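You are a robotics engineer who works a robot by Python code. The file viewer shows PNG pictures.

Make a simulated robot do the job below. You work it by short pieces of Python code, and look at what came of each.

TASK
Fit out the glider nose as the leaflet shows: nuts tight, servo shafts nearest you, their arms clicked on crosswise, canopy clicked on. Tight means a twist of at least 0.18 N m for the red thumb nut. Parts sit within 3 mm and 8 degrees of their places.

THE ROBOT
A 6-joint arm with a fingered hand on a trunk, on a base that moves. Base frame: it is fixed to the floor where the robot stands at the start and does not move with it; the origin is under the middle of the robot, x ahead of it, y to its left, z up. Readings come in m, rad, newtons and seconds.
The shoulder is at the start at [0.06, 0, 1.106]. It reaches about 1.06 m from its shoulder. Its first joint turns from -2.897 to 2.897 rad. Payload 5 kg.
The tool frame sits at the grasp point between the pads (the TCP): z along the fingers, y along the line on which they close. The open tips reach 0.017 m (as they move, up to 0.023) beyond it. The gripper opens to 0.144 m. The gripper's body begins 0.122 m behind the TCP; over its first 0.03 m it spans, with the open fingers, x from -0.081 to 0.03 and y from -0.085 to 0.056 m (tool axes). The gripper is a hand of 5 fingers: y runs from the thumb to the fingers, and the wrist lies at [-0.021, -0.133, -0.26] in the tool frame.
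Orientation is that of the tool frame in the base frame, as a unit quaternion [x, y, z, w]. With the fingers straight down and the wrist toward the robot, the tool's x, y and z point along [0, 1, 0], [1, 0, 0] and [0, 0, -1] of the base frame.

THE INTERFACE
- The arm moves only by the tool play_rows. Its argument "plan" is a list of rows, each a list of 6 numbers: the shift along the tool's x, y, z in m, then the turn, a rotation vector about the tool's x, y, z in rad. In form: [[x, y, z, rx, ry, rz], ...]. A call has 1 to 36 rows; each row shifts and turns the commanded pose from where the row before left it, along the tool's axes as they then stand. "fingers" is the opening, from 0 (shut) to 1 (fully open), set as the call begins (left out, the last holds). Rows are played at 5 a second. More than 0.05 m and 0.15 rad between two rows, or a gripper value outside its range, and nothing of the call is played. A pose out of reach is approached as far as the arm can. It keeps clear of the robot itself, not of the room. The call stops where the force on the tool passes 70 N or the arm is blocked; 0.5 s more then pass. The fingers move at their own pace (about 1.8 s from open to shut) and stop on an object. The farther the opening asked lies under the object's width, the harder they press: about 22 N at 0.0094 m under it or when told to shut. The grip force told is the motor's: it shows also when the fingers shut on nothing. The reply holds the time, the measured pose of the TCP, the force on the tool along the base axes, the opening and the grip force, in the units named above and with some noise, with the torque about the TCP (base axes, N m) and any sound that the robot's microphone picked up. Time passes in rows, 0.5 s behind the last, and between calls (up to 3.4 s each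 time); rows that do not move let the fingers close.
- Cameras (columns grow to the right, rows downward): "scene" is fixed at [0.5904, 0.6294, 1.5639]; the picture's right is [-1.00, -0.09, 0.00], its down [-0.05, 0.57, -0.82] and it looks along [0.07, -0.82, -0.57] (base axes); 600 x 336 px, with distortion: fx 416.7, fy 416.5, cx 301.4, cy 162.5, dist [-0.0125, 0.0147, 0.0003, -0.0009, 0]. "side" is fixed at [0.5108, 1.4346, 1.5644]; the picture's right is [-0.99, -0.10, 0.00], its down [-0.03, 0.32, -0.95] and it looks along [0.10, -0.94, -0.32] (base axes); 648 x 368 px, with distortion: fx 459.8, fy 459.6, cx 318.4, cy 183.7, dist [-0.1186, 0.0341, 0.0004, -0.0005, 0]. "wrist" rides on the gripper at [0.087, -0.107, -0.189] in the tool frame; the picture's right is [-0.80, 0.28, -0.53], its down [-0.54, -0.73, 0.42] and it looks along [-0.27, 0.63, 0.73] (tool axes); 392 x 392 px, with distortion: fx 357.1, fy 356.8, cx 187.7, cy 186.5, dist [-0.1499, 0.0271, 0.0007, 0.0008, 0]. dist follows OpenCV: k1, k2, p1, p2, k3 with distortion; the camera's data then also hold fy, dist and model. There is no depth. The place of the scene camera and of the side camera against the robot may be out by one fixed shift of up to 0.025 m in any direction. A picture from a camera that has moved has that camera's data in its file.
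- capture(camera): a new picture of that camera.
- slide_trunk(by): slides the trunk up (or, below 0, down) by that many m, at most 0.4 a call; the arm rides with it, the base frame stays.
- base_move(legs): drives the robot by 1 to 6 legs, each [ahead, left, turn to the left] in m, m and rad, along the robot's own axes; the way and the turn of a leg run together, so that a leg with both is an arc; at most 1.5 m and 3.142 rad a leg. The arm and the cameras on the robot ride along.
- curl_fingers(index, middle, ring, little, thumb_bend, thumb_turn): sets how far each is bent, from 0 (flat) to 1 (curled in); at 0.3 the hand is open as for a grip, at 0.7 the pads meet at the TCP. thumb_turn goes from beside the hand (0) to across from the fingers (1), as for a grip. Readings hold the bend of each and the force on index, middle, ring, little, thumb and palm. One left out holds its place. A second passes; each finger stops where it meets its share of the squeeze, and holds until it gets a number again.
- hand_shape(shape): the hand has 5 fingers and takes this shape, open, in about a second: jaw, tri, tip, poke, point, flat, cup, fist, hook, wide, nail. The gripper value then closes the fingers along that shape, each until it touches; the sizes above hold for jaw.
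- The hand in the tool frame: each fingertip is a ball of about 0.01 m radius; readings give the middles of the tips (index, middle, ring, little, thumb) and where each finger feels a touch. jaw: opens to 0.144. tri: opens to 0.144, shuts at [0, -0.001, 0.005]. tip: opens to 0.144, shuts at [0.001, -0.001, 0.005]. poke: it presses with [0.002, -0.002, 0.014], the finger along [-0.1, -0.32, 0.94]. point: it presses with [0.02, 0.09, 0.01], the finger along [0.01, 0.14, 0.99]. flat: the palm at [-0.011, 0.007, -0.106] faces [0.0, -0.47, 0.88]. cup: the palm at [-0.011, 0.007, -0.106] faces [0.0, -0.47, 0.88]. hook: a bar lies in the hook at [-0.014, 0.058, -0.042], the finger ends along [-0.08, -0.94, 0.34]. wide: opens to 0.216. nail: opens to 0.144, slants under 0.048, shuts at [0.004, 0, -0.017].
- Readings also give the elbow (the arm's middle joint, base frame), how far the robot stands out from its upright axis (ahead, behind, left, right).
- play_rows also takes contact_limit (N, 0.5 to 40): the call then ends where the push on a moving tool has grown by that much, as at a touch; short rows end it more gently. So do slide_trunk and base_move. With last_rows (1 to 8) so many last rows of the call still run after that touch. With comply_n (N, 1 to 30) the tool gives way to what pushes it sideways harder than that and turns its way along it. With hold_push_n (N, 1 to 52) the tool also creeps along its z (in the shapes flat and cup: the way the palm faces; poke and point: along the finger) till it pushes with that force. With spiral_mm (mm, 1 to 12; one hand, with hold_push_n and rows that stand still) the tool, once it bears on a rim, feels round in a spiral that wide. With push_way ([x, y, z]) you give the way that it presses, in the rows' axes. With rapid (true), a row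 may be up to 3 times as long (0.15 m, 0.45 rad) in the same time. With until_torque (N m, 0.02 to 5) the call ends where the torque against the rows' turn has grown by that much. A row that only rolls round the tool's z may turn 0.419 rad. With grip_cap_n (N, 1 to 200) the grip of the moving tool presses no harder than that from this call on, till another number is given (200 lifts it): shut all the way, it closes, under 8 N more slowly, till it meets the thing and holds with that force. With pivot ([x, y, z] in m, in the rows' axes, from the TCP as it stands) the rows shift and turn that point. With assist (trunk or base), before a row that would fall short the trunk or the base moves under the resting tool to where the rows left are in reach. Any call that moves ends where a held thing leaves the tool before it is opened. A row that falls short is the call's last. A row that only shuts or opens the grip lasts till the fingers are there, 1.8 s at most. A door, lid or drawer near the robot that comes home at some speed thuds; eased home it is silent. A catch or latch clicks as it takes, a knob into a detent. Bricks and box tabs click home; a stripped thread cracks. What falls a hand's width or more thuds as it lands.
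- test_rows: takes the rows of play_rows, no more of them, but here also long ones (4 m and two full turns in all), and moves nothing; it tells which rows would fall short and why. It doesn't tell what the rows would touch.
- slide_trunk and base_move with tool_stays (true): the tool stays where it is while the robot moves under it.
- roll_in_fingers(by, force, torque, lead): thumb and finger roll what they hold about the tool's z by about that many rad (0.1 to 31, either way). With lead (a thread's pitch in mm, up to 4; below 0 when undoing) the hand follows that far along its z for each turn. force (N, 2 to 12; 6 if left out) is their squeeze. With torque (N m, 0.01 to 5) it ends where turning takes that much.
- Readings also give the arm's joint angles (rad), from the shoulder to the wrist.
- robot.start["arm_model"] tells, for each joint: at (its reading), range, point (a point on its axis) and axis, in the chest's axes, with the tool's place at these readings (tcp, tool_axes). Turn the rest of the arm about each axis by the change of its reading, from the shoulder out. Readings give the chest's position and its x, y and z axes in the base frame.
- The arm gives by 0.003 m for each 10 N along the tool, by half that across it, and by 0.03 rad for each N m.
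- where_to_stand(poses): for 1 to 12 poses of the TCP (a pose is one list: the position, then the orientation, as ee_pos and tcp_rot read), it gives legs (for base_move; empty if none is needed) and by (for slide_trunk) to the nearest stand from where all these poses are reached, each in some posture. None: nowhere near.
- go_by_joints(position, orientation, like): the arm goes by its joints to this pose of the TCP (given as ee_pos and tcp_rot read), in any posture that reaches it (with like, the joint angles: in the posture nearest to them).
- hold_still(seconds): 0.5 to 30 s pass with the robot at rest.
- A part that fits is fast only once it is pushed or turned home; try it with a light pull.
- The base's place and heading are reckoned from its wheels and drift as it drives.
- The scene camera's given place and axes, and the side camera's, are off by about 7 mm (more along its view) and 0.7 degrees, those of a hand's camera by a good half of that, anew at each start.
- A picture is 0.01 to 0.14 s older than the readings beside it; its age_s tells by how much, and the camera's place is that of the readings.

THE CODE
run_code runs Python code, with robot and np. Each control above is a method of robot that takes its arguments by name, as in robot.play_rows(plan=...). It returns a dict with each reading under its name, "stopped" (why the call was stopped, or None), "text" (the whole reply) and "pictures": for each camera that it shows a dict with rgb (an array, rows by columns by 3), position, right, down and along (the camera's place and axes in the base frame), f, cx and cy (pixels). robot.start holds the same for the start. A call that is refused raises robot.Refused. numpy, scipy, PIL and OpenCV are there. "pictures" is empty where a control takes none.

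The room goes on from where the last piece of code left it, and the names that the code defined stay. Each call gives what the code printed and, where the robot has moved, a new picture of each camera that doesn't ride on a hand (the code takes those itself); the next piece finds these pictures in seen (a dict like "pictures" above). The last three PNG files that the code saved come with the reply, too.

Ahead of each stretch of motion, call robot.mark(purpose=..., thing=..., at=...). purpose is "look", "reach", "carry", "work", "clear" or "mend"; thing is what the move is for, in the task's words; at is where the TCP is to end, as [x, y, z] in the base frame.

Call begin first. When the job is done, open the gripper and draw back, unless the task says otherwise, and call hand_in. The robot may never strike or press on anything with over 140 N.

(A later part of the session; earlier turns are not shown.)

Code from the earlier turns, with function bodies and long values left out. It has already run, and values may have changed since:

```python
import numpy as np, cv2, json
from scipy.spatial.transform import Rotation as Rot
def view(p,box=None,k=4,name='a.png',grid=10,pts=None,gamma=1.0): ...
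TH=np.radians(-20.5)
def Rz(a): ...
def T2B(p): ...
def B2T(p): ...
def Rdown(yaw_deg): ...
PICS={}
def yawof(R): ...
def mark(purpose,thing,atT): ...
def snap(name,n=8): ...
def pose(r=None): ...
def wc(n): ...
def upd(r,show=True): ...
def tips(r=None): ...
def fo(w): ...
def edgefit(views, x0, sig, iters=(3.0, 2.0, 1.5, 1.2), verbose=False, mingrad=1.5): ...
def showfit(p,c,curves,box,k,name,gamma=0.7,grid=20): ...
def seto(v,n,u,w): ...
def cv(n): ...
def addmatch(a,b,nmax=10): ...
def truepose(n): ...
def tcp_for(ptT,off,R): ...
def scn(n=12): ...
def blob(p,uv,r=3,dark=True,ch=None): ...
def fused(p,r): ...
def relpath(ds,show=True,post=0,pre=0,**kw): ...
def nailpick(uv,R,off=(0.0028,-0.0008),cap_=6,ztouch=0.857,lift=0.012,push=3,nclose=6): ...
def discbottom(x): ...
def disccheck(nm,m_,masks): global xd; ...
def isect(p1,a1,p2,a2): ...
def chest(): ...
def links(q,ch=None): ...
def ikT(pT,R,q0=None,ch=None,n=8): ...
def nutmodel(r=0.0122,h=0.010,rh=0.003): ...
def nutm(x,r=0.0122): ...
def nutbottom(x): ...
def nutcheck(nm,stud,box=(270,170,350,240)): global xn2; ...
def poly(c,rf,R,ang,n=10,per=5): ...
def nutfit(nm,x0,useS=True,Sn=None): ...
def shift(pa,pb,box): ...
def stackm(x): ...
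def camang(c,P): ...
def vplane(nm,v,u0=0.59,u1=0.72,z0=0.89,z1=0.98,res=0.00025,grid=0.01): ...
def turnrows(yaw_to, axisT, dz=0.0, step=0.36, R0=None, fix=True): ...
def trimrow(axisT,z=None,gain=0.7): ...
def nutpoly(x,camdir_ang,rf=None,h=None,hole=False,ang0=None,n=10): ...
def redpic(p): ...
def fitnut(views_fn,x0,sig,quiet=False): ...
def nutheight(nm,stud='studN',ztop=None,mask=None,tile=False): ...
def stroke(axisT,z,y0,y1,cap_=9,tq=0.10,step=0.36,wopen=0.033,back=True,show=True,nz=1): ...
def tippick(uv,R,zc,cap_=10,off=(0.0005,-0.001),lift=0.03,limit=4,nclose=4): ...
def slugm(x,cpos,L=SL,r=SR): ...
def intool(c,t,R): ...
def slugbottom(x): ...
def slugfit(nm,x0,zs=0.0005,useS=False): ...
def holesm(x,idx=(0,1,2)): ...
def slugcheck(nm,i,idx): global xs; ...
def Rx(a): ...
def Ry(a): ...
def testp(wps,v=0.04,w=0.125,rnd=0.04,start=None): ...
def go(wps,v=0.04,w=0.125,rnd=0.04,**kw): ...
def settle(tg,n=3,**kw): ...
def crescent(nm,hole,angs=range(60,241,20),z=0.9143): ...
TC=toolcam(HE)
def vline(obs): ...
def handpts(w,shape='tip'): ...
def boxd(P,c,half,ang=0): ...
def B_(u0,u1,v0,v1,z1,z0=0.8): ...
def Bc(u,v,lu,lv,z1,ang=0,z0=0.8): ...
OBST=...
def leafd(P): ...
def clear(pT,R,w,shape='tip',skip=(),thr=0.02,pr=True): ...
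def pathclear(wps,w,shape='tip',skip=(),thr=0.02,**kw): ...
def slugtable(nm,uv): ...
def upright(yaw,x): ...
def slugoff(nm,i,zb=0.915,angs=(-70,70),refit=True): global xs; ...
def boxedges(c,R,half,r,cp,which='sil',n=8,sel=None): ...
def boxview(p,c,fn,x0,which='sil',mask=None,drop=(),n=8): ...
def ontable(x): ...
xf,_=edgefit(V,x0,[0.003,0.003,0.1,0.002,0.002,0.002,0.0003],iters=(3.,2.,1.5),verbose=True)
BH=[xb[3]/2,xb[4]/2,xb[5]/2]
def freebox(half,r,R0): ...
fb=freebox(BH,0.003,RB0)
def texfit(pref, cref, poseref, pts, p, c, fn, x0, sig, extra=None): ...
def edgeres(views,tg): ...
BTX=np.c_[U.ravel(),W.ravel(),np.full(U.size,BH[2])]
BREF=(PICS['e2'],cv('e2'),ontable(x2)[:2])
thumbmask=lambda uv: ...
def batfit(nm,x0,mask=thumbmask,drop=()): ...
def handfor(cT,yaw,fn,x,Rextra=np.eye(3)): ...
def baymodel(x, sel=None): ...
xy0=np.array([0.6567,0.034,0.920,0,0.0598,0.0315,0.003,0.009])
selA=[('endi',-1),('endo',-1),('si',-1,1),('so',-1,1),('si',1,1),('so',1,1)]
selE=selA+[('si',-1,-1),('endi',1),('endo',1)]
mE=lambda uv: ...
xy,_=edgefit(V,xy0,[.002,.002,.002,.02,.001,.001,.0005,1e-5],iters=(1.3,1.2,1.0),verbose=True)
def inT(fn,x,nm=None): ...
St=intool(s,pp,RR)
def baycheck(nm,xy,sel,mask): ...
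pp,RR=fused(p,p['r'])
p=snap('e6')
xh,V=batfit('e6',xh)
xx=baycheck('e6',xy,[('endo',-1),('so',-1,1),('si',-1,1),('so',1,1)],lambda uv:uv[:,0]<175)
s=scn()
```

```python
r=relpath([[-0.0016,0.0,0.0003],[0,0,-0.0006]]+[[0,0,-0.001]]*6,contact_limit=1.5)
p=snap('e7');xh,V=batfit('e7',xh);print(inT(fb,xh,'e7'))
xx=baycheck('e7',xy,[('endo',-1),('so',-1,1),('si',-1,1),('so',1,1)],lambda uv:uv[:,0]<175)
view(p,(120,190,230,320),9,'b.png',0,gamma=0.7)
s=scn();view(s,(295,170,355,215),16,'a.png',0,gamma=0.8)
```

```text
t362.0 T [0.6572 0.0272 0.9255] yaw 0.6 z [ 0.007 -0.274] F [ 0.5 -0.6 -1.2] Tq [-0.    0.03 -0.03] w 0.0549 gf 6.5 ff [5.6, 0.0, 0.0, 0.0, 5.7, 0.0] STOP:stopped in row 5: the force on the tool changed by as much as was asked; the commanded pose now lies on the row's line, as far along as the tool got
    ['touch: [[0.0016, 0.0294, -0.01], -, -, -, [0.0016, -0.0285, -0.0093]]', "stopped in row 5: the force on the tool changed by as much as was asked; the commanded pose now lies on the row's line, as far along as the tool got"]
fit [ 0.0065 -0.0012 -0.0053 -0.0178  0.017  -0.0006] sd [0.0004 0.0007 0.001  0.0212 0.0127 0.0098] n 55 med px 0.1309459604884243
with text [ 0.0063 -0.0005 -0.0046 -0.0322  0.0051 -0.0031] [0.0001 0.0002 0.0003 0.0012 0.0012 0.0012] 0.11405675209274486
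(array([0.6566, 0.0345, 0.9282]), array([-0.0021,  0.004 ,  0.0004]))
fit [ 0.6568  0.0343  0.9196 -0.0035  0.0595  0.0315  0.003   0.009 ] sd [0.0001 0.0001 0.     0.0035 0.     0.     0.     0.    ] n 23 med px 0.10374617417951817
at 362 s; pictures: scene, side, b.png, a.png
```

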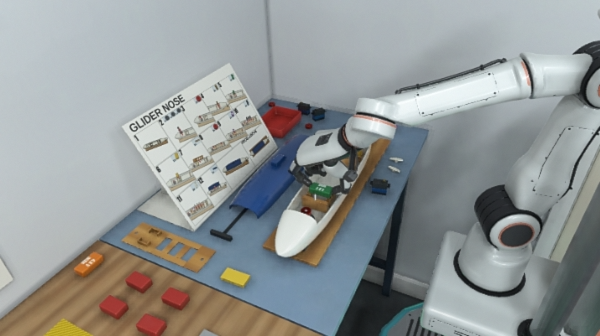

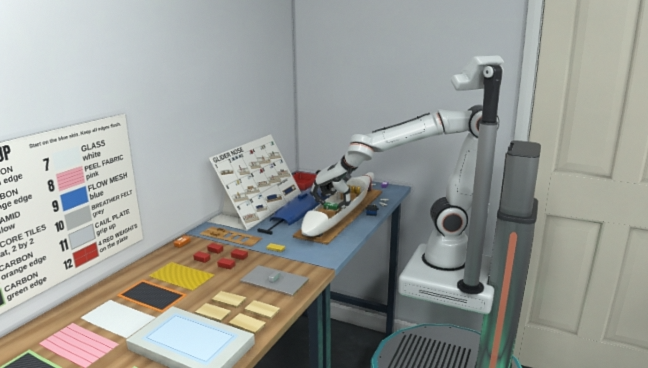

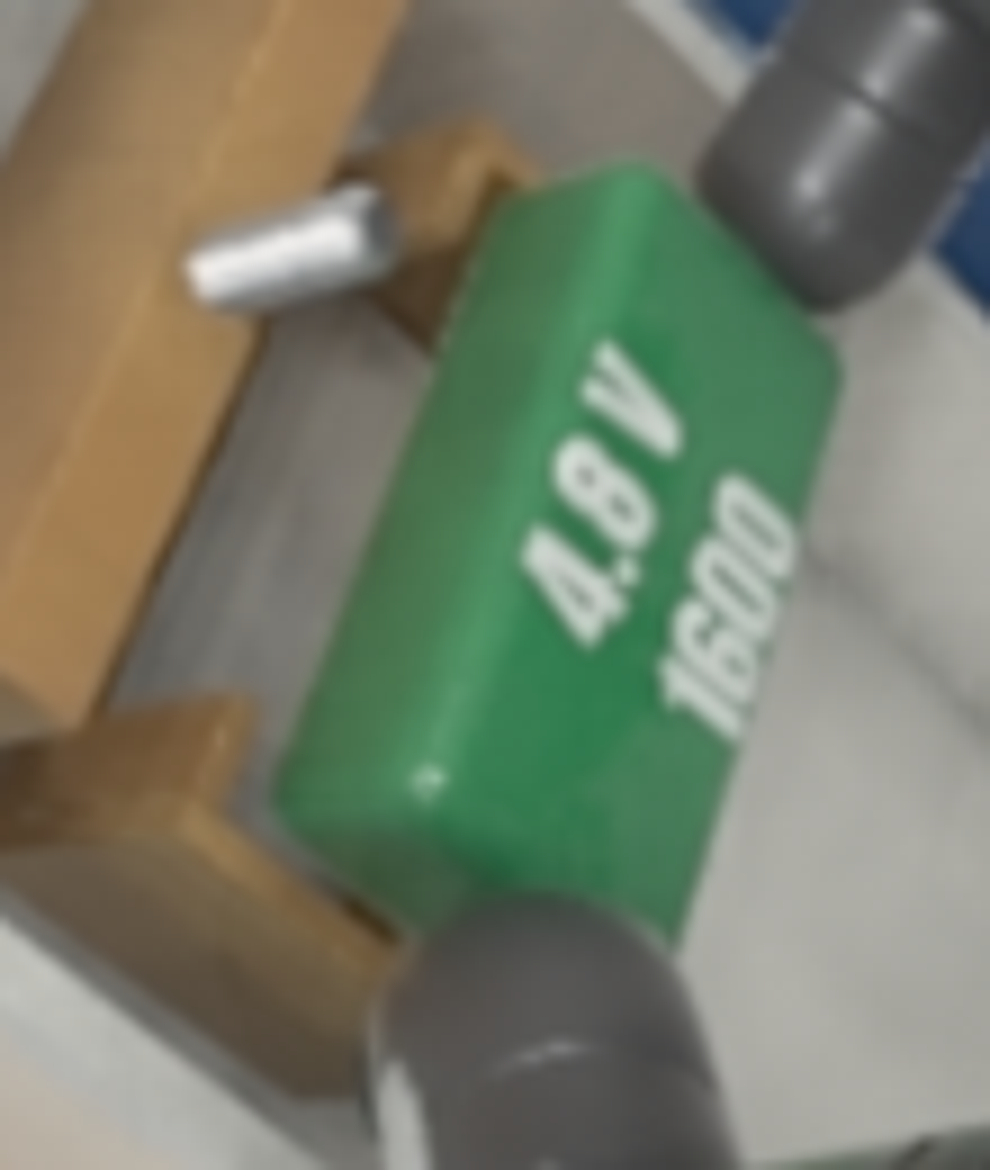

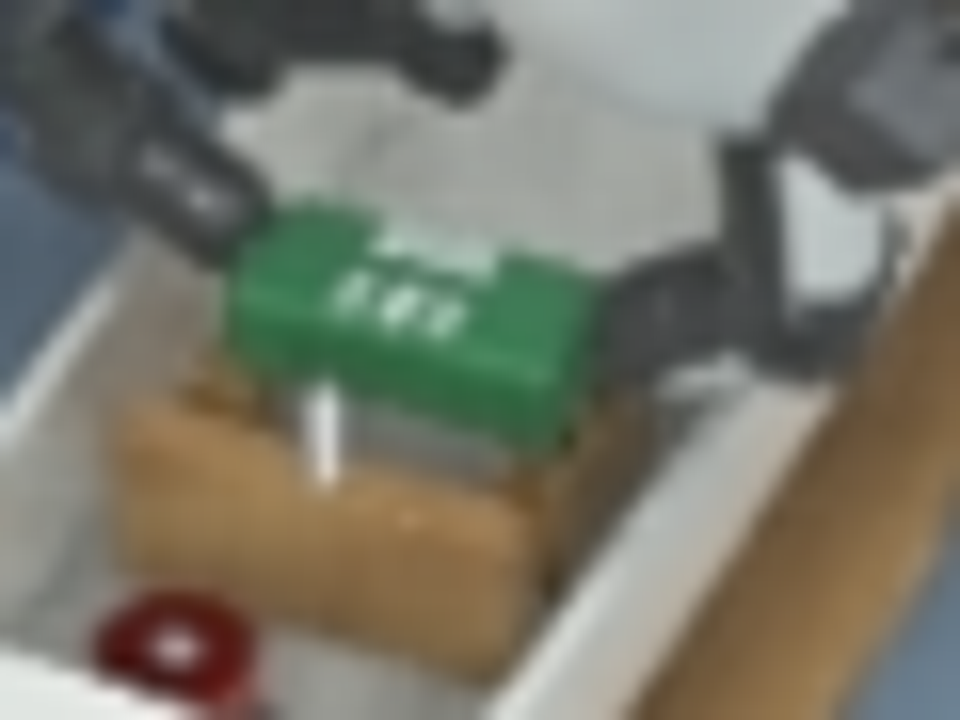

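```python
r=relpath([[0,0,-0.001],[0,0,-0.001]],post=2)
p=snap('e8');xh,V=batfit('e8',xh);print(inT(fb,xh,'e8'))
xx=baycheck('e8',xy,[('endo',-1),('so',-1,1),('si',-1,1),('so',1,1)],lambda uv:uv[:,0]<175)
view(p,(120,190,230,340),8,'b.png',0,gamma=0.7)
s=scn();view(s,(295,170,355,215),16,'a.png',0,gamma=0.8)
```

```text
t362.9 T [0.6571 0.0276 0.9235] yaw 0.6 z [ 0.008 -0.275] F [ 0.3  0.3 -2. ] Tq [ 0.   -0.03  0.04] w 0.0553 gf 7.3 ff [5.8, 0.0, 0.0, 0.0, 5.7, 0.1] 
    ['mean force: [-0.05, -0.14, -0.85]', 'touch: [[0.0013, 0.0284, -0.0099], -, -, -, [-0.0001, -0.0296, -0.0107]]']
fit [ 0.006  -0.0016 -0.005  -0.0207 -0.0156  0.0395] sd [0.0004 0.0006 0.001  0.0226 0.0135 0.0106] n 49 med px 0.13141970285499693
with text [ 0.0056 -0.0001 -0.0039 -0.0354  0.0026  0.0074] [0.0001 0.0002 0.0003 0.0016 0.0012 0.0015] 0.11194973708339087
(array([0.6569, 0.034 , 0.9257]), array([-0.0062,  0.0002,  0.0106]))
fit [ 0.657   0.0342  0.9196 -0.0001  0.0595  0.0315  0.003   0.009 ] sd [0.0001 0.0001 0.     0.0042 0.     0.     0.     0.    ] n 22 med px 0.22005133823641893
at 363 s; pictures: scene, side, b.png, a.png
```

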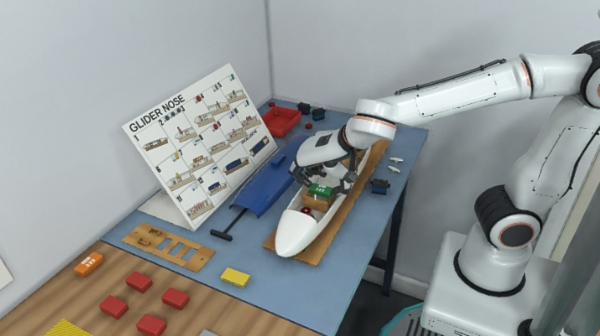

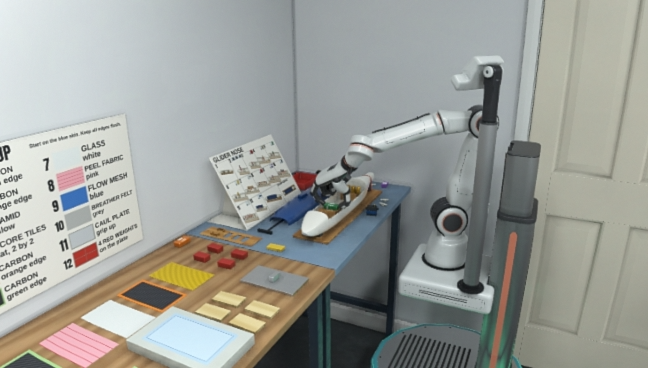

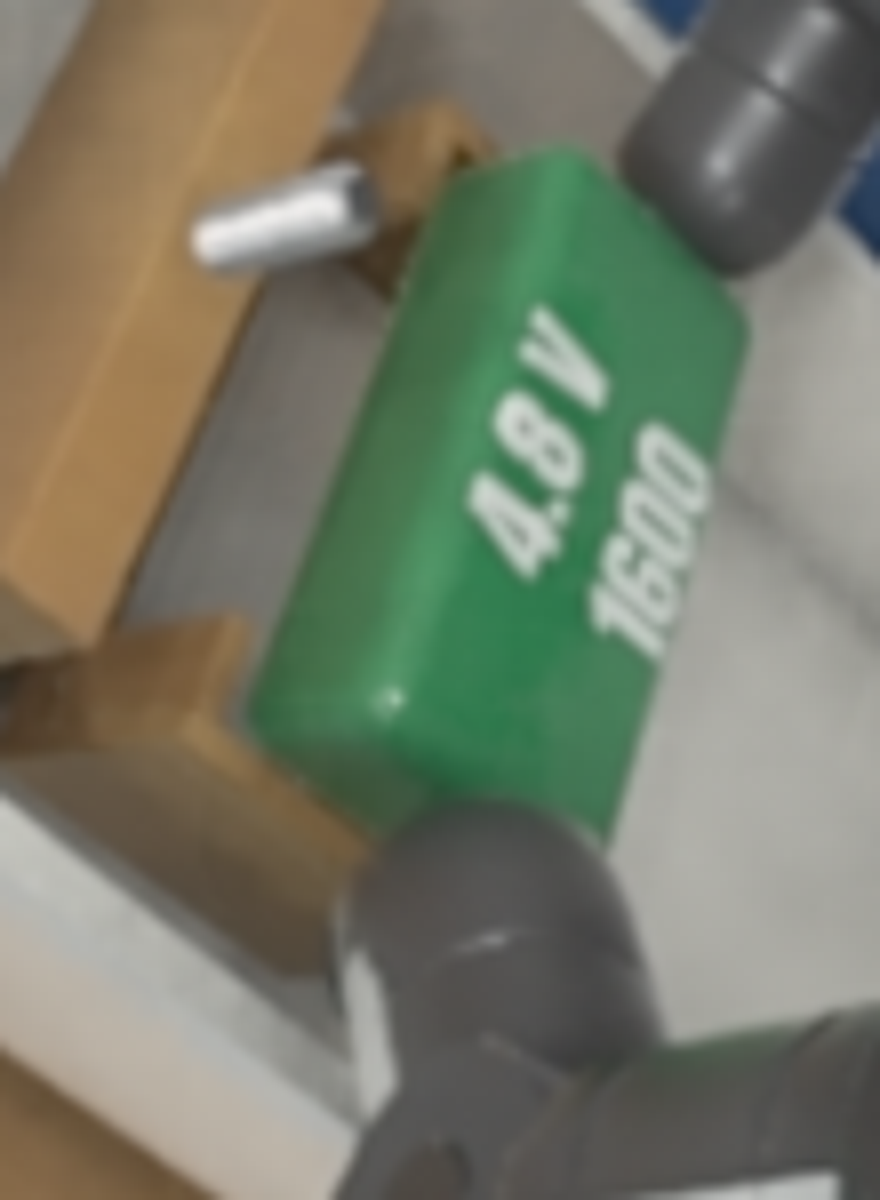

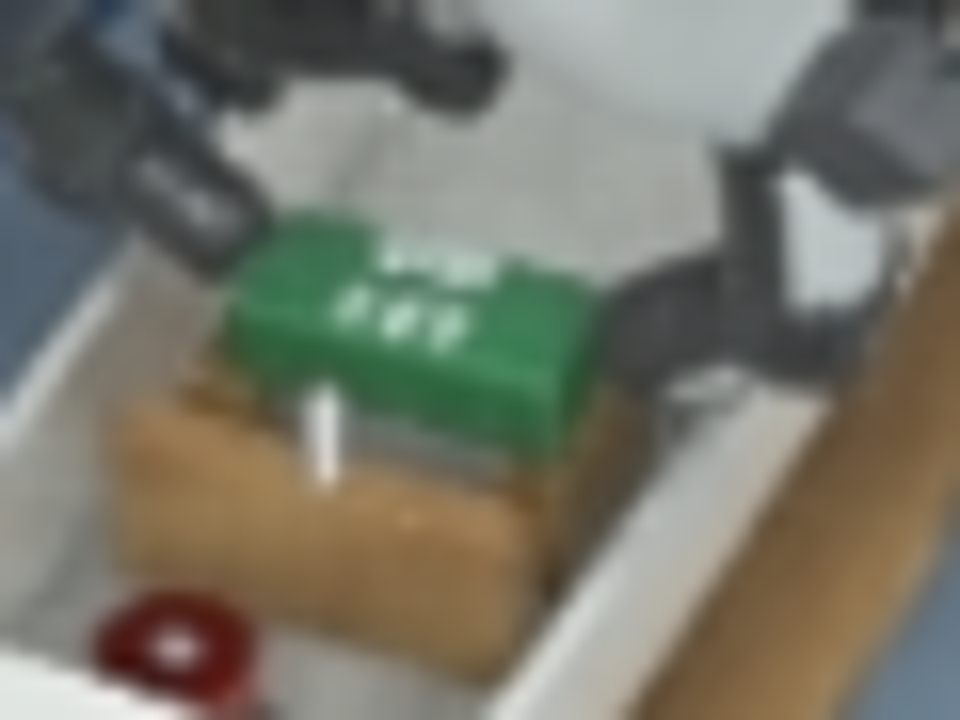

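```python
mark('clear','green battery',[0.657,0.03,0.96])
r=relpath([[0,0,0.0005],[0,0,0.003],[0,0,0.008],[0,0.002,0.012],[0,0.004,0.012]],fingers=fo(0.0585));tips()
p=snap('e9');view(p,(80,190,230,340),7,'b.png',20,gamma=0.7)
s=scn();view(s,(295,170,355,215),16,'a.png',0,gamma=0.8)
```

```text
t365.0 T [0.6571 0.0328 0.9583] yaw 0.6 z [ 0.007 -0.275] F [-0.1 -0.  -0.7] Tq [-0.03  0.02 -0.01] w 0.0582 gf 0.0 ff [0.0, 0.0, 0.1, 0.1, 0.0, 0.0] 
tips [0.0018, 0.0385, -0.0064] [-0.0001, -0.0405, -0.0074] mid [-0.0125, -0.0053, -0.0676]
at 365 s; pictures: scene, side, b.png, a.png
```

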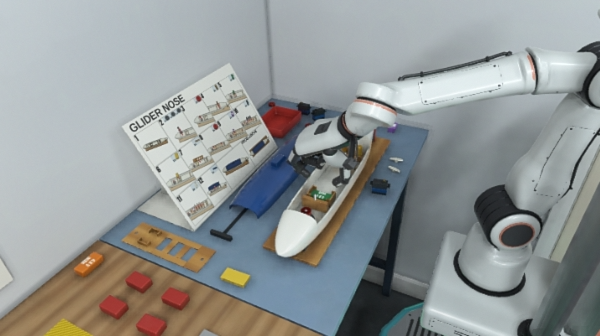

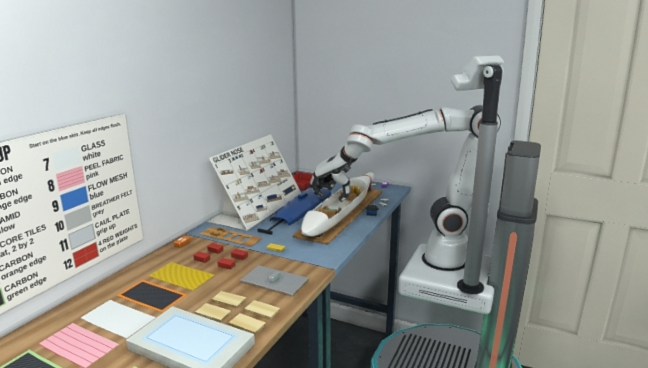

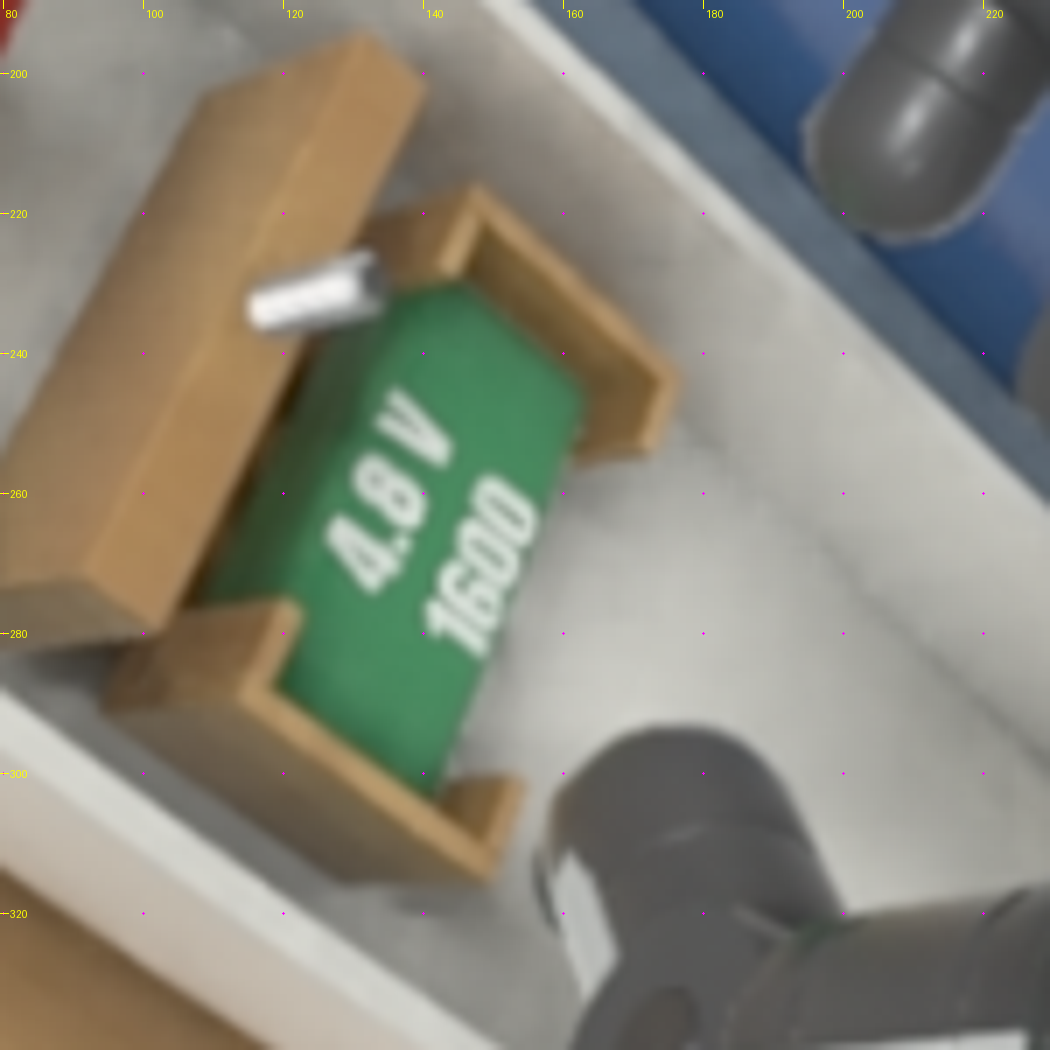

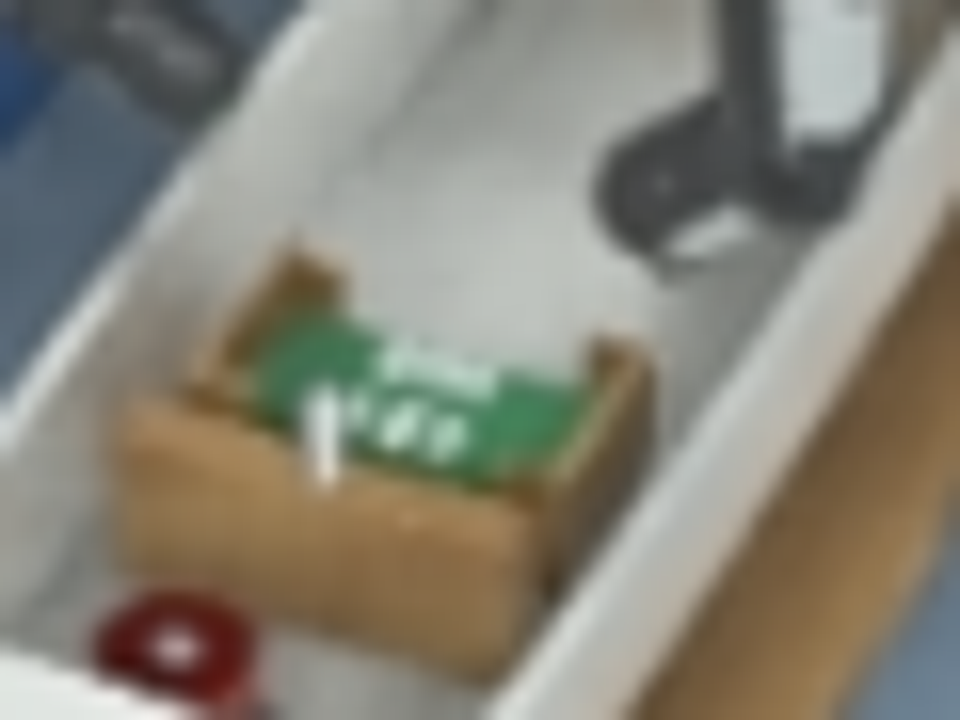

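```python
fbT=lambda x:(T2B(x[:3]),Rz(TH)@Rot.from_rotvec(x[3:6]).as_matrix(),BH,0.003)
best=None
for z in(0.900,0.902,0.904):
    x0=np.array([0.657,0.0342,z,0,0,0]);y,sd,rms=texfit(*BREF,BTX,PICS['e9'],cv('e9'),fbT,x0,np.array([.0007,.0007,.003,.03,.03,.02]));print(y,sd,rms)
OBST.pop('foam',None)
foam=np.array([xf[0],xf[1],0.872]);RF=Rdown(np.degrees(xf[2]))
tF=tcp_for(foam+[0,0,0.005],[0.002,-0.0005,-0.0135],RF);print(tF)
wps=[([0.66,0.05,0.985],None),([0.70,0.20,0.985],RF),(tF+[-0.004,-0.02,0.09],RF),(tF+[0,0,0.022],RF)]
pathclear(wps,0.055,'nail');print(testp(wps));print(testp([([0.657,0.031,0.92],Rdown(0))]))
mark('reach','yellow foam',tF)
r=go(wps,fingers=fo(0.055),post=1);tips()
p=snap('f1');view(p,None,3,'a.png',20,gamma=0.8)
```

```text
[ 0.6571  0.0344  0.9031  0.0059 -0.0119  0.0003] [0.0002 0.0002 0.0003 0.0016 0.0016 0.0012] 0.20163735347466152
[ 0.6567  0.0348  0.9037  0.0036 -0.0043 -0.0002] [0.0002 0.0002 0.0004 0.0017 0.0012 0.0016] 0.203661435919169
[ 0.6572  0.0344  0.903   0.0017 -0.013   0.0001] [0.0002 0.0002 0.0003 0.0015 0.0015 0.0013] 0.2020798447338504
[0.7337 0.3184 0.8635]
  path clear: []
(True, 'every row is in reach\n')
(True, 'every row is in reach\n')
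t368.5 T [0.7338 0.3213 0.8863] yaw 2.3 z [-0.002 -0.002] F [-0.1  0.2 -0.8] Tq [-0.01 -0.01  0.01] w 0.0548 gf 0.1 ff [0.0, 0.0, 0.1, 0.0, 0.0, 0.1] 
tips [0.0016, 0.0378, -0.0104] [0.0001, -0.0381, -0.0106] mid [-0.0125, -0.0053, -0.0676]
at 368 s; pictures: scene, side, a.png
```

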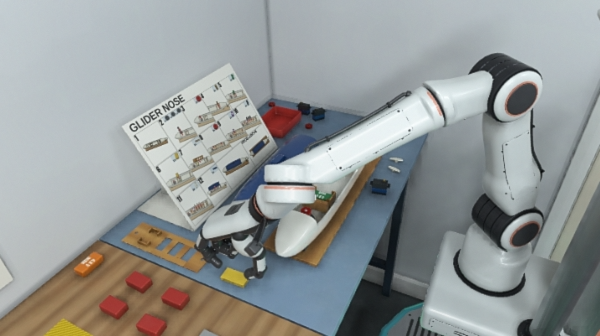

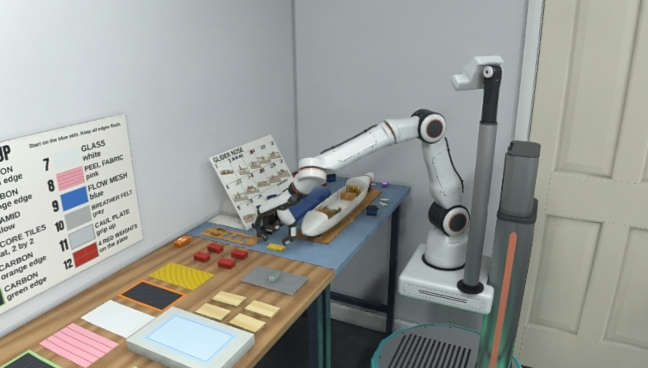

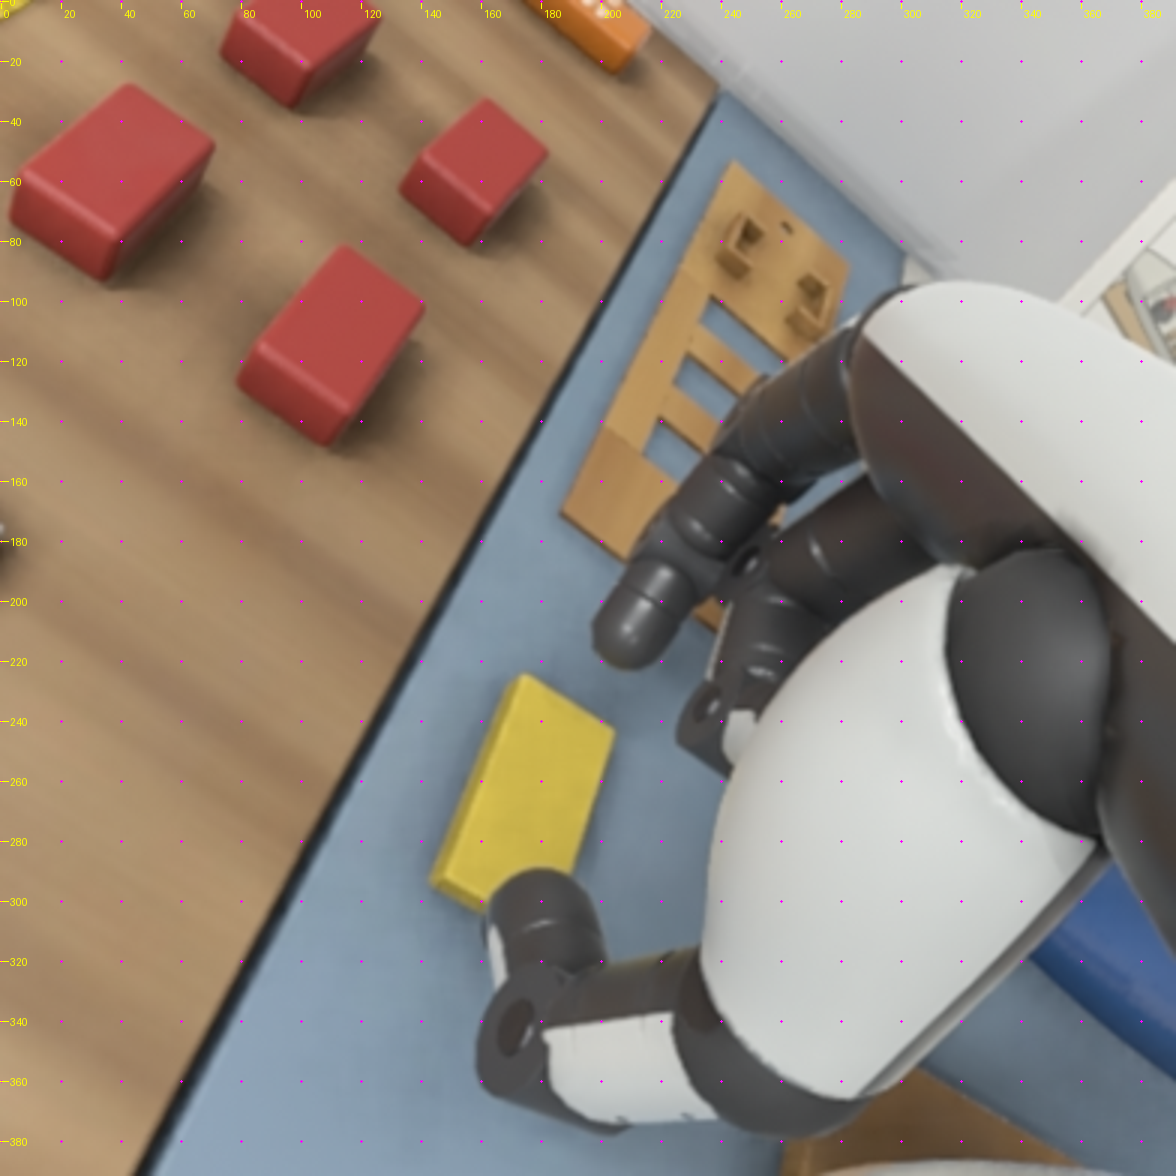

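```python
p=PICS['f1'];V=[boxview(p,cv('f1'),ontable,xf,'vis',mask=lambda uv:~((uv[:,0]>158)&(uv[:,1]>286)),n=14)]
x2f,_=edgefit(V,xf,[0.003,0.003,0.03,1e-5,1e-5,1e-5,1e-5],iters=(3.,2.,1.5),verbose=True)
V=[boxview(p,cv('f1'),ontable,xf,'vis',mask=lambda uv:~((uv[:,0]>158)&(uv[:,1]>286)),n=14),boxview(PICS['e1'],cv('e1'),ontable,xf,'vis',n=14)]
x3f,_=edgefit(V,xf,[0.003,0.003,0.03,.002,.002,.002,1e-5],iters=(3.,2.,1.5),verbose=True)
tF=tcp_for([x2f[0],x2f[1],0],[0.0015,-0.0002,0],RF);tF[2]=0.8625
e=tF-B2T(pose()[0]);print(e)
r=relpath([[e[0]*.5,e[1]*.5,-0.005],[e[0]*.5,e[1]*.5,-0.005],[0,0,-0.004],[0,0,-0.003]]+[[0,0,-0.002]]*5,contact_limit=3);tips()
p=snap('f2');view(p,(130,170,270,350),6,'a.png',grid=20,gamma=0.8)
```

```text
fit [0.7334 0.3195 0.0351 0.0578 0.0293 0.0091 0.0007] sd [0.0001 0.0001 0.0029 0.     0.     0.     0.    ] n 84 med px 0.191786913307576
fit [0.7338 0.3197 0.0362 0.0583 0.0294 0.0084 0.0007] sd [0.0001 0.0001 0.0022 0.0001 0.0001 0.0001 0.    ] n 206 med px 0.18517915441063976
[-0.0001 -0.0033 -0.0238]
t371.0 T [0.7339 0.3155 0.8631] yaw 2.3 z [-0.002 -0.002] F [0.3 1.  1.4] Tq [-0.03 -0.06  0.01] w 0.0554 gf 0.1 ff [2.0, 0.0, 0.0, 0.0, 0.6, 0.1] STOP:stopped in row 9: the force on the tool changed by as much as was asked; the commanded pose now lies on the row's line, as far along as the tool got
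    ['touch: [[0.0026, 0.0331, -0.0014], -, -, -, [0.0001, -0.0289, -0.0068]]', "stopped in row 9: the force on the tool changed by as much as was asked; the commanded pose now lies on the row's line, as far along as the tool got"]
tips [0.0008, 0.0363, -0.0091] [0.0003, -0.039, -0.0111] mid [-0.0125, -0.0053, -0.0676]
at 371 s; pictures: scene, side, a.png
```

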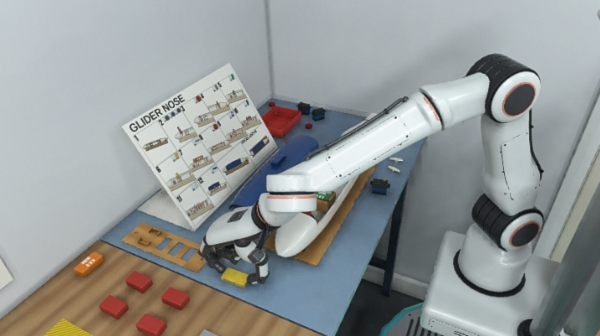

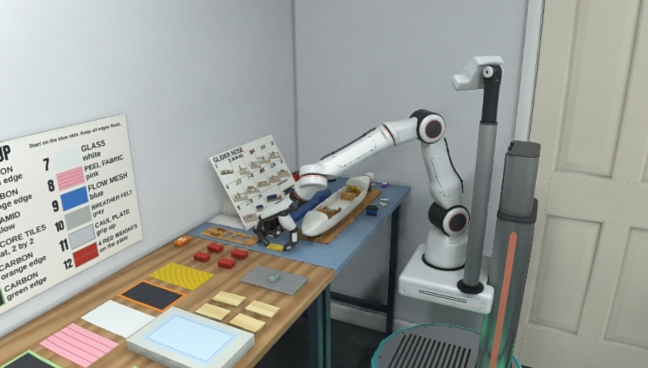

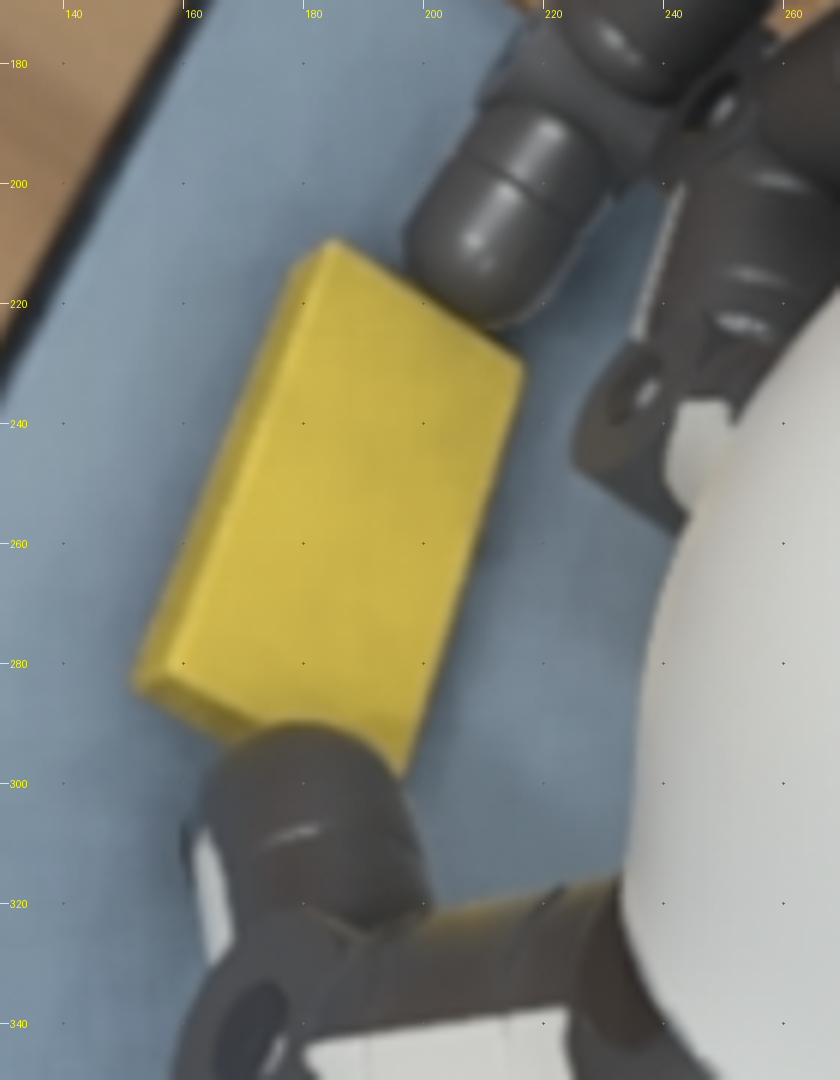

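```python
r=upd(robot.play_rows(plan=[[0.]*6]*5,hold_push_n=2,fingers=0.0,grip_cap_n=5));tips()
mark('carry','yellow foam',[0.657,0.031,0.922])
r=relpath([[0,0,0.003],[0,0,0.004],[0,0,0.005]]);tips()
p=snap('f3')
FH=[0.0579/2,0.0293/2,0.0088/2]
pp,RR=pose();RF0=RR.T@Rz(TH+x2f[2]);ff=freebox(FH,0.0007,RF0)
x0=np.r_[RR.T@(T2B([x2f[0],x2f[1],0.8675+0.012])-pp),0,0,0];print(x0)
fmask=lambda uv:~((uv[:,0]>163)&(uv[:,1]>287))&~((uv[:,0]>196)&(uv[:,0]<214)&(uv[:,1]<228))
def foamfit(nm,x0,it=(4.,3.,2.,1.5)):
    V=[boxview(PICS[nm],TC,ff,x0,'vis',mask=fmask,n=18)]
    x,_=edgefit(V,x0,[.002,.002,.002,.1,.1,.1],iters=it,verbose=True);return x,V
xg,V=foamfit('f3',x0);showfit(p,TC,V[0][2](xg),(130,170,270,350),6,'a.png');print(inT(ff,xg,'f3'))
```

```text
t372.2 T [0.7337 0.3154 0.8621] yaw 2.3 z [-0.001 -0.004] F [ 0.8 -0.   2.6] Tq [ 0.02 -0.07  0.01] w 0.0547 gf 5.0 ff [5.2, 0.1, 0.0, 0.1, 3.4, 0.1] 
    ['mean force: [-0.02, 0.05, 1.26]', 'touch: [[0.0025, 0.0294, -0.0065], -, -, -, [0.0005, -0.0291, -0.008]]']
tips [0.0021, 0.0375, -0.0101] [0.001, -0.0369, -0.0125] mid [-0.012, -0.0051, -0.0805]
t373.3 T [0.7324 0.3147 0.873 ] yaw 2.3 z [-0.002 -0.003] F [ 0.  -0.6  0.2] Tq [-0.    0.01 -0.03] w 0.0547 gf 5.1 ff [3.6, 0.1, 0.0, 0.0, 3.5, 0.1] 
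    ['touch: [[0.0004, 0.0295, -0.0079], -, -, -, [0.001, -0.0288, -0.0083]]']
tips [0.0021, 0.0375, -0.0101] [0.001, -0.0369, -0.0125] mid [-0.0115, -0.0041, -0.0801]
[ 0.0047  0.0012 -0.0065  0.      0.      0.    ]
fit [ 0.0043 -0.0011 -0.0055 -0.036   0.0185 -0.0082] sd [0.0003 0.0004 0.0006 0.0091 0.0072 0.0034] n 96 med px 0.12246002308971625
(array([0.7311, 0.319 , 0.8785]), array([-0.0363,  0.0178,  0.0269]))
at 373 s; pictures: scene, side, a.png
```

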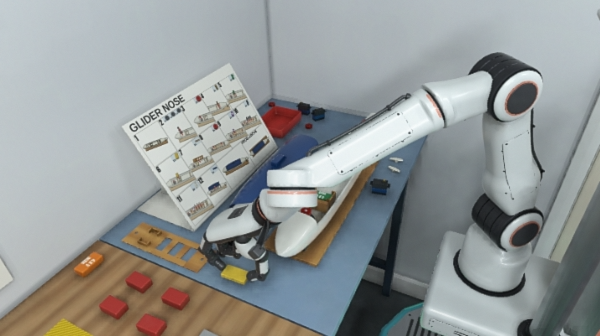

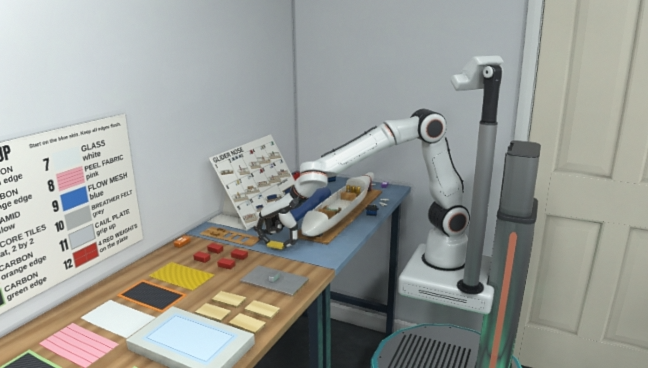

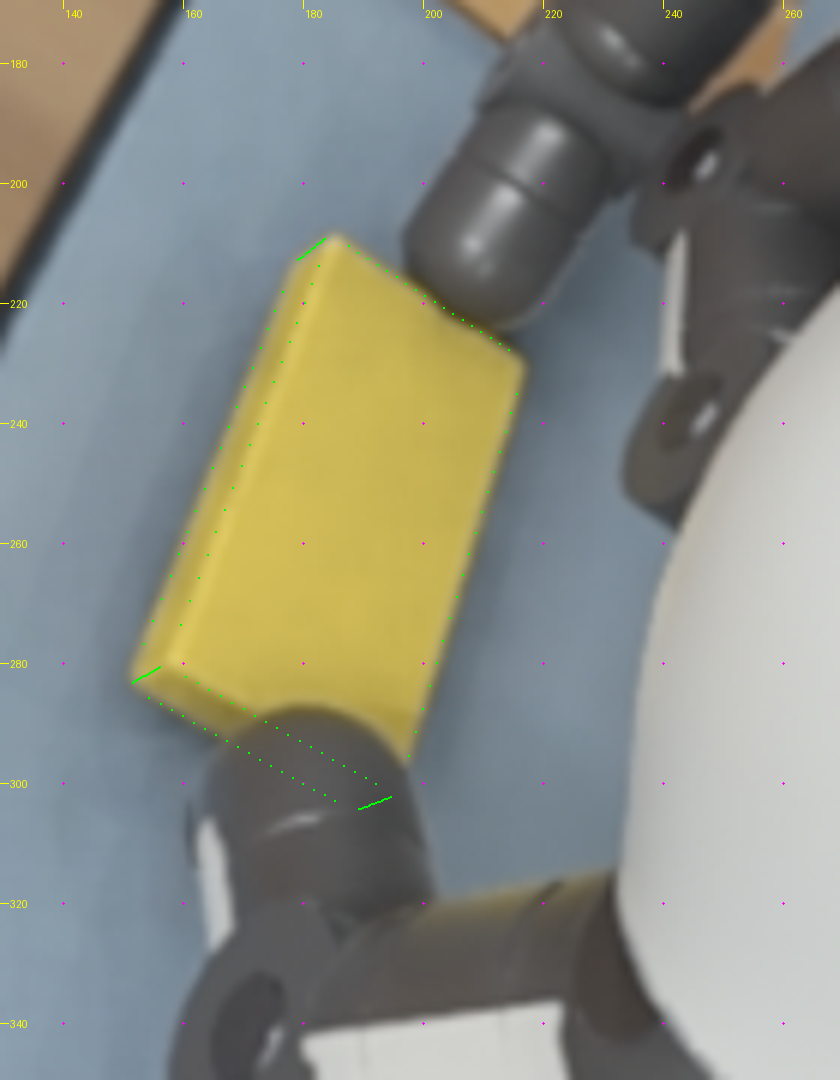

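```python
def foamfit(nm,x0,it=(3.,2.,1.5),y0=0.0002):
    x0=np.array(x0);d=x0[:3]-TC['position'];x0[:3]+=d*(y0-x0[1])/d[1]
    V=[boxview(PICS[nm],TC,ff,x0,'vis',mask=fmask,n=18,drop=[k for k in boxedges(*ff(x0),TC['position'],'vis')[1] if k[0]==2])]
    x,_=edgefit(V,x0,[.002,.0002,.002,.1,.1,.1],iters=it,verbose=True);return x,V
xg,V=foamfit('f3',xg)
bay=np.array([0.657,0.0342])
tg,Rh=handfor([bay[0],bay[1],0.9196+FH[2]+0.010],-0.004,ff,xg);print(tg,B2T(Rh[:,2]),yawof(Rh))
wps=[([0.73,0.31,0.92],None),([0.71,0.24,0.985],Rh),([0.66,0.07,0.985],Rh),(tg+[0,0,0.02],Rh),(tg,Rh)]
pathclear(wps,0.055,'nail',v=0.035,rnd=0.02)
r=go(wps,v=0.035,rnd=0.02,post=1);tips()
p=snap('f4');xg,V=foamfit('f4',xg);print(inT(ff,xg,'f4'))
xx=baycheck('f4',xy,[('endo',-1),('endi',-1),('so',-1,1),('si',-1,1),('so',1,1)],lambda uv:uv[:,0]<172)
pp,RR=fused(p,p['r'])
showfit(p,TC,V[0][2](xg)+[(L-pp)@RR for L in baymodel(xx)],(120,190,230,320),9,'a.png',0.7)
```

```text
fit [ 0.0037  0.     -0.0041 -0.053   0.0025 -0.0015] sd [0.0001 0.0002 0.0003 0.0085 0.0056 0.0037] n 69 med px 0.1644671958660282
[0.657  0.0307 0.9297] [ 0.0003  0.0497 -0.9988] 0.13345386816399057
  path clear: [(9, 'rimF', 'idx1'), (10, 'rimN', 'th1')]
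t377.1 T [0.6595 0.0301 0.9293] yaw 0.1 z [0.003 0.054] F [0.1 0.6 0.2] Tq [-0.01  0.04  0.02] w 0.0547 gf 5.0 ff [3.5, 0.1, 0.0, 0.0, 3.5, 0.0] 
    ['touch: [[0.0007, 0.03, -0.0073], -, -, -, [0.0006, -0.0301, -0.0082]]']
tips [0.0021, 0.0375, -0.0101] [0.001, -0.0369, -0.0125] mid [-0.0115, -0.0041, -0.0801]
fit [ 0.0037  0.0001 -0.0038 -0.0453  0.0066 -0.004 ] sd [0.0001 0.0002 0.0003 0.0085 0.006  0.0039] n 65 med px 0.10436670837921536
(array([0.6595, 0.0336, 0.9333]), array([ 0.0121,  0.0013, -0.0073]))
fit [ 0.657   0.0347  0.9196 -0.0009  0.0595  0.0315  0.003   0.009 ] sd [0.0001 0.0001 0.     0.0029 0.     0.     0.     0.    ] n 32 med px 0.11508227375862218
at 377 s; pictures: scene, side, a.png
```

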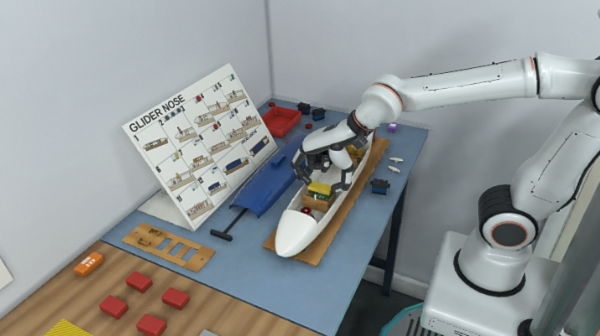

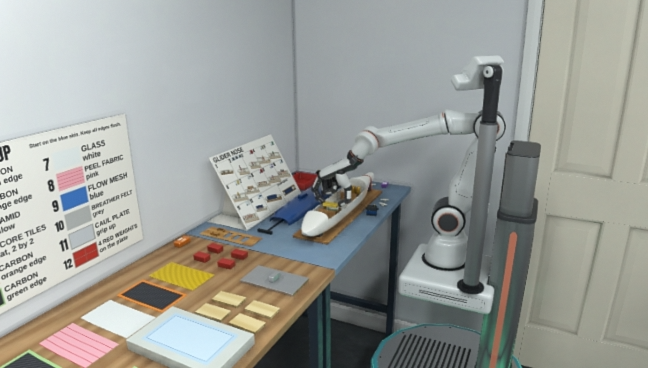

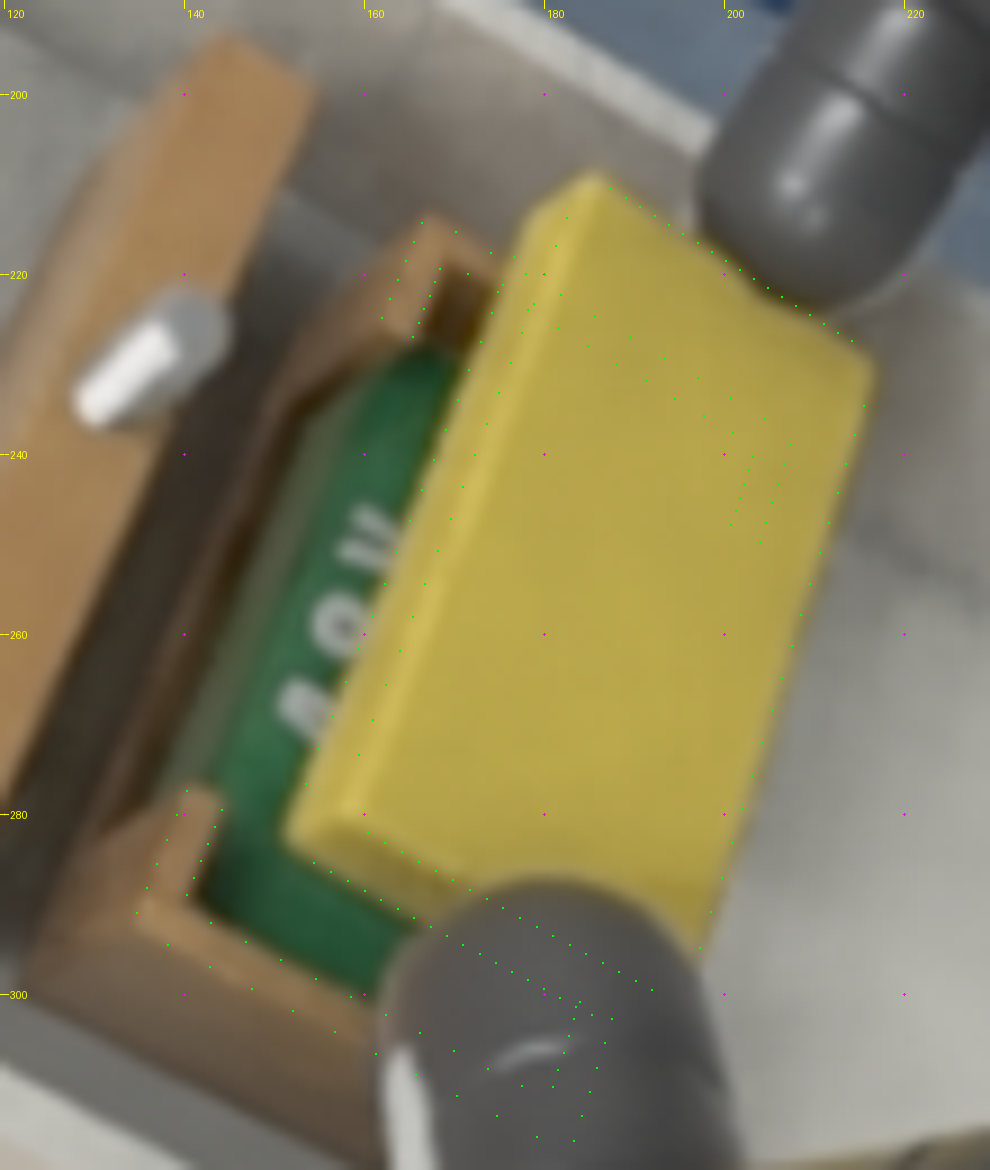

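```python
r=relpath([[-0.0023,0.0008,-0.002],[0,0,-0.003],[0,0,-0.002]],post=0)
def foamcheck(nm):
    global xg
    p=snap(nm);xg,V=foamfit(nm,xg);c,rv=inT(ff,xg,nm);print(c,rv,'bottom',c[2]-FH[2])
    xx=baycheck(nm,xy,[('endo',-1),('so',-1,1),('si',-1,1),('so',1,1)],lambda uv:uv[:,0]<176)
    print('foam - bay',(c[:2]-xx[:2]).round(4))
    view(p,(120,190,230,320),9,'a.png',0,gamma=0.7)
foamcheck('f5')
```

```text
t377.9 T [0.6562 0.0314 0.9221] yaw 0.1 z [0.005 0.054] F [ 0.6 -0.1  0.4] Tq [0.   0.02 0.01] w 0.0547 gf 4.7 ff [3.5, 0.0, 0.2, 0.0, 3.3, 0.1] 
    ['touch: [[0.001, 0.0287, -0.0083], -, -, -, [0.0022, -0.0294, -0.0086]]']
fit [ 0.0037  0.     -0.0038 -0.0359  0.0085 -0.0054] sd [0.0001 0.0002 0.0003 0.0082 0.0056 0.0036] n 68 med px 0.10783601853671264
[0.6562 0.0349 0.9261] [ 0.021   0.0015 -0.0082] bottom 0.9217423878943379
fit [0.6566 0.0345 0.9196 0.0033 0.0595 0.0315 0.003  0.009 ] sd [0.0001 0.0001 0.     0.0037 0.     0.     0.     0.    ] n 17 med px 0.08634899981374854
foam - bay [-0.0004  0.0004]
at 378 s; pictures: scene, side, a.png
```

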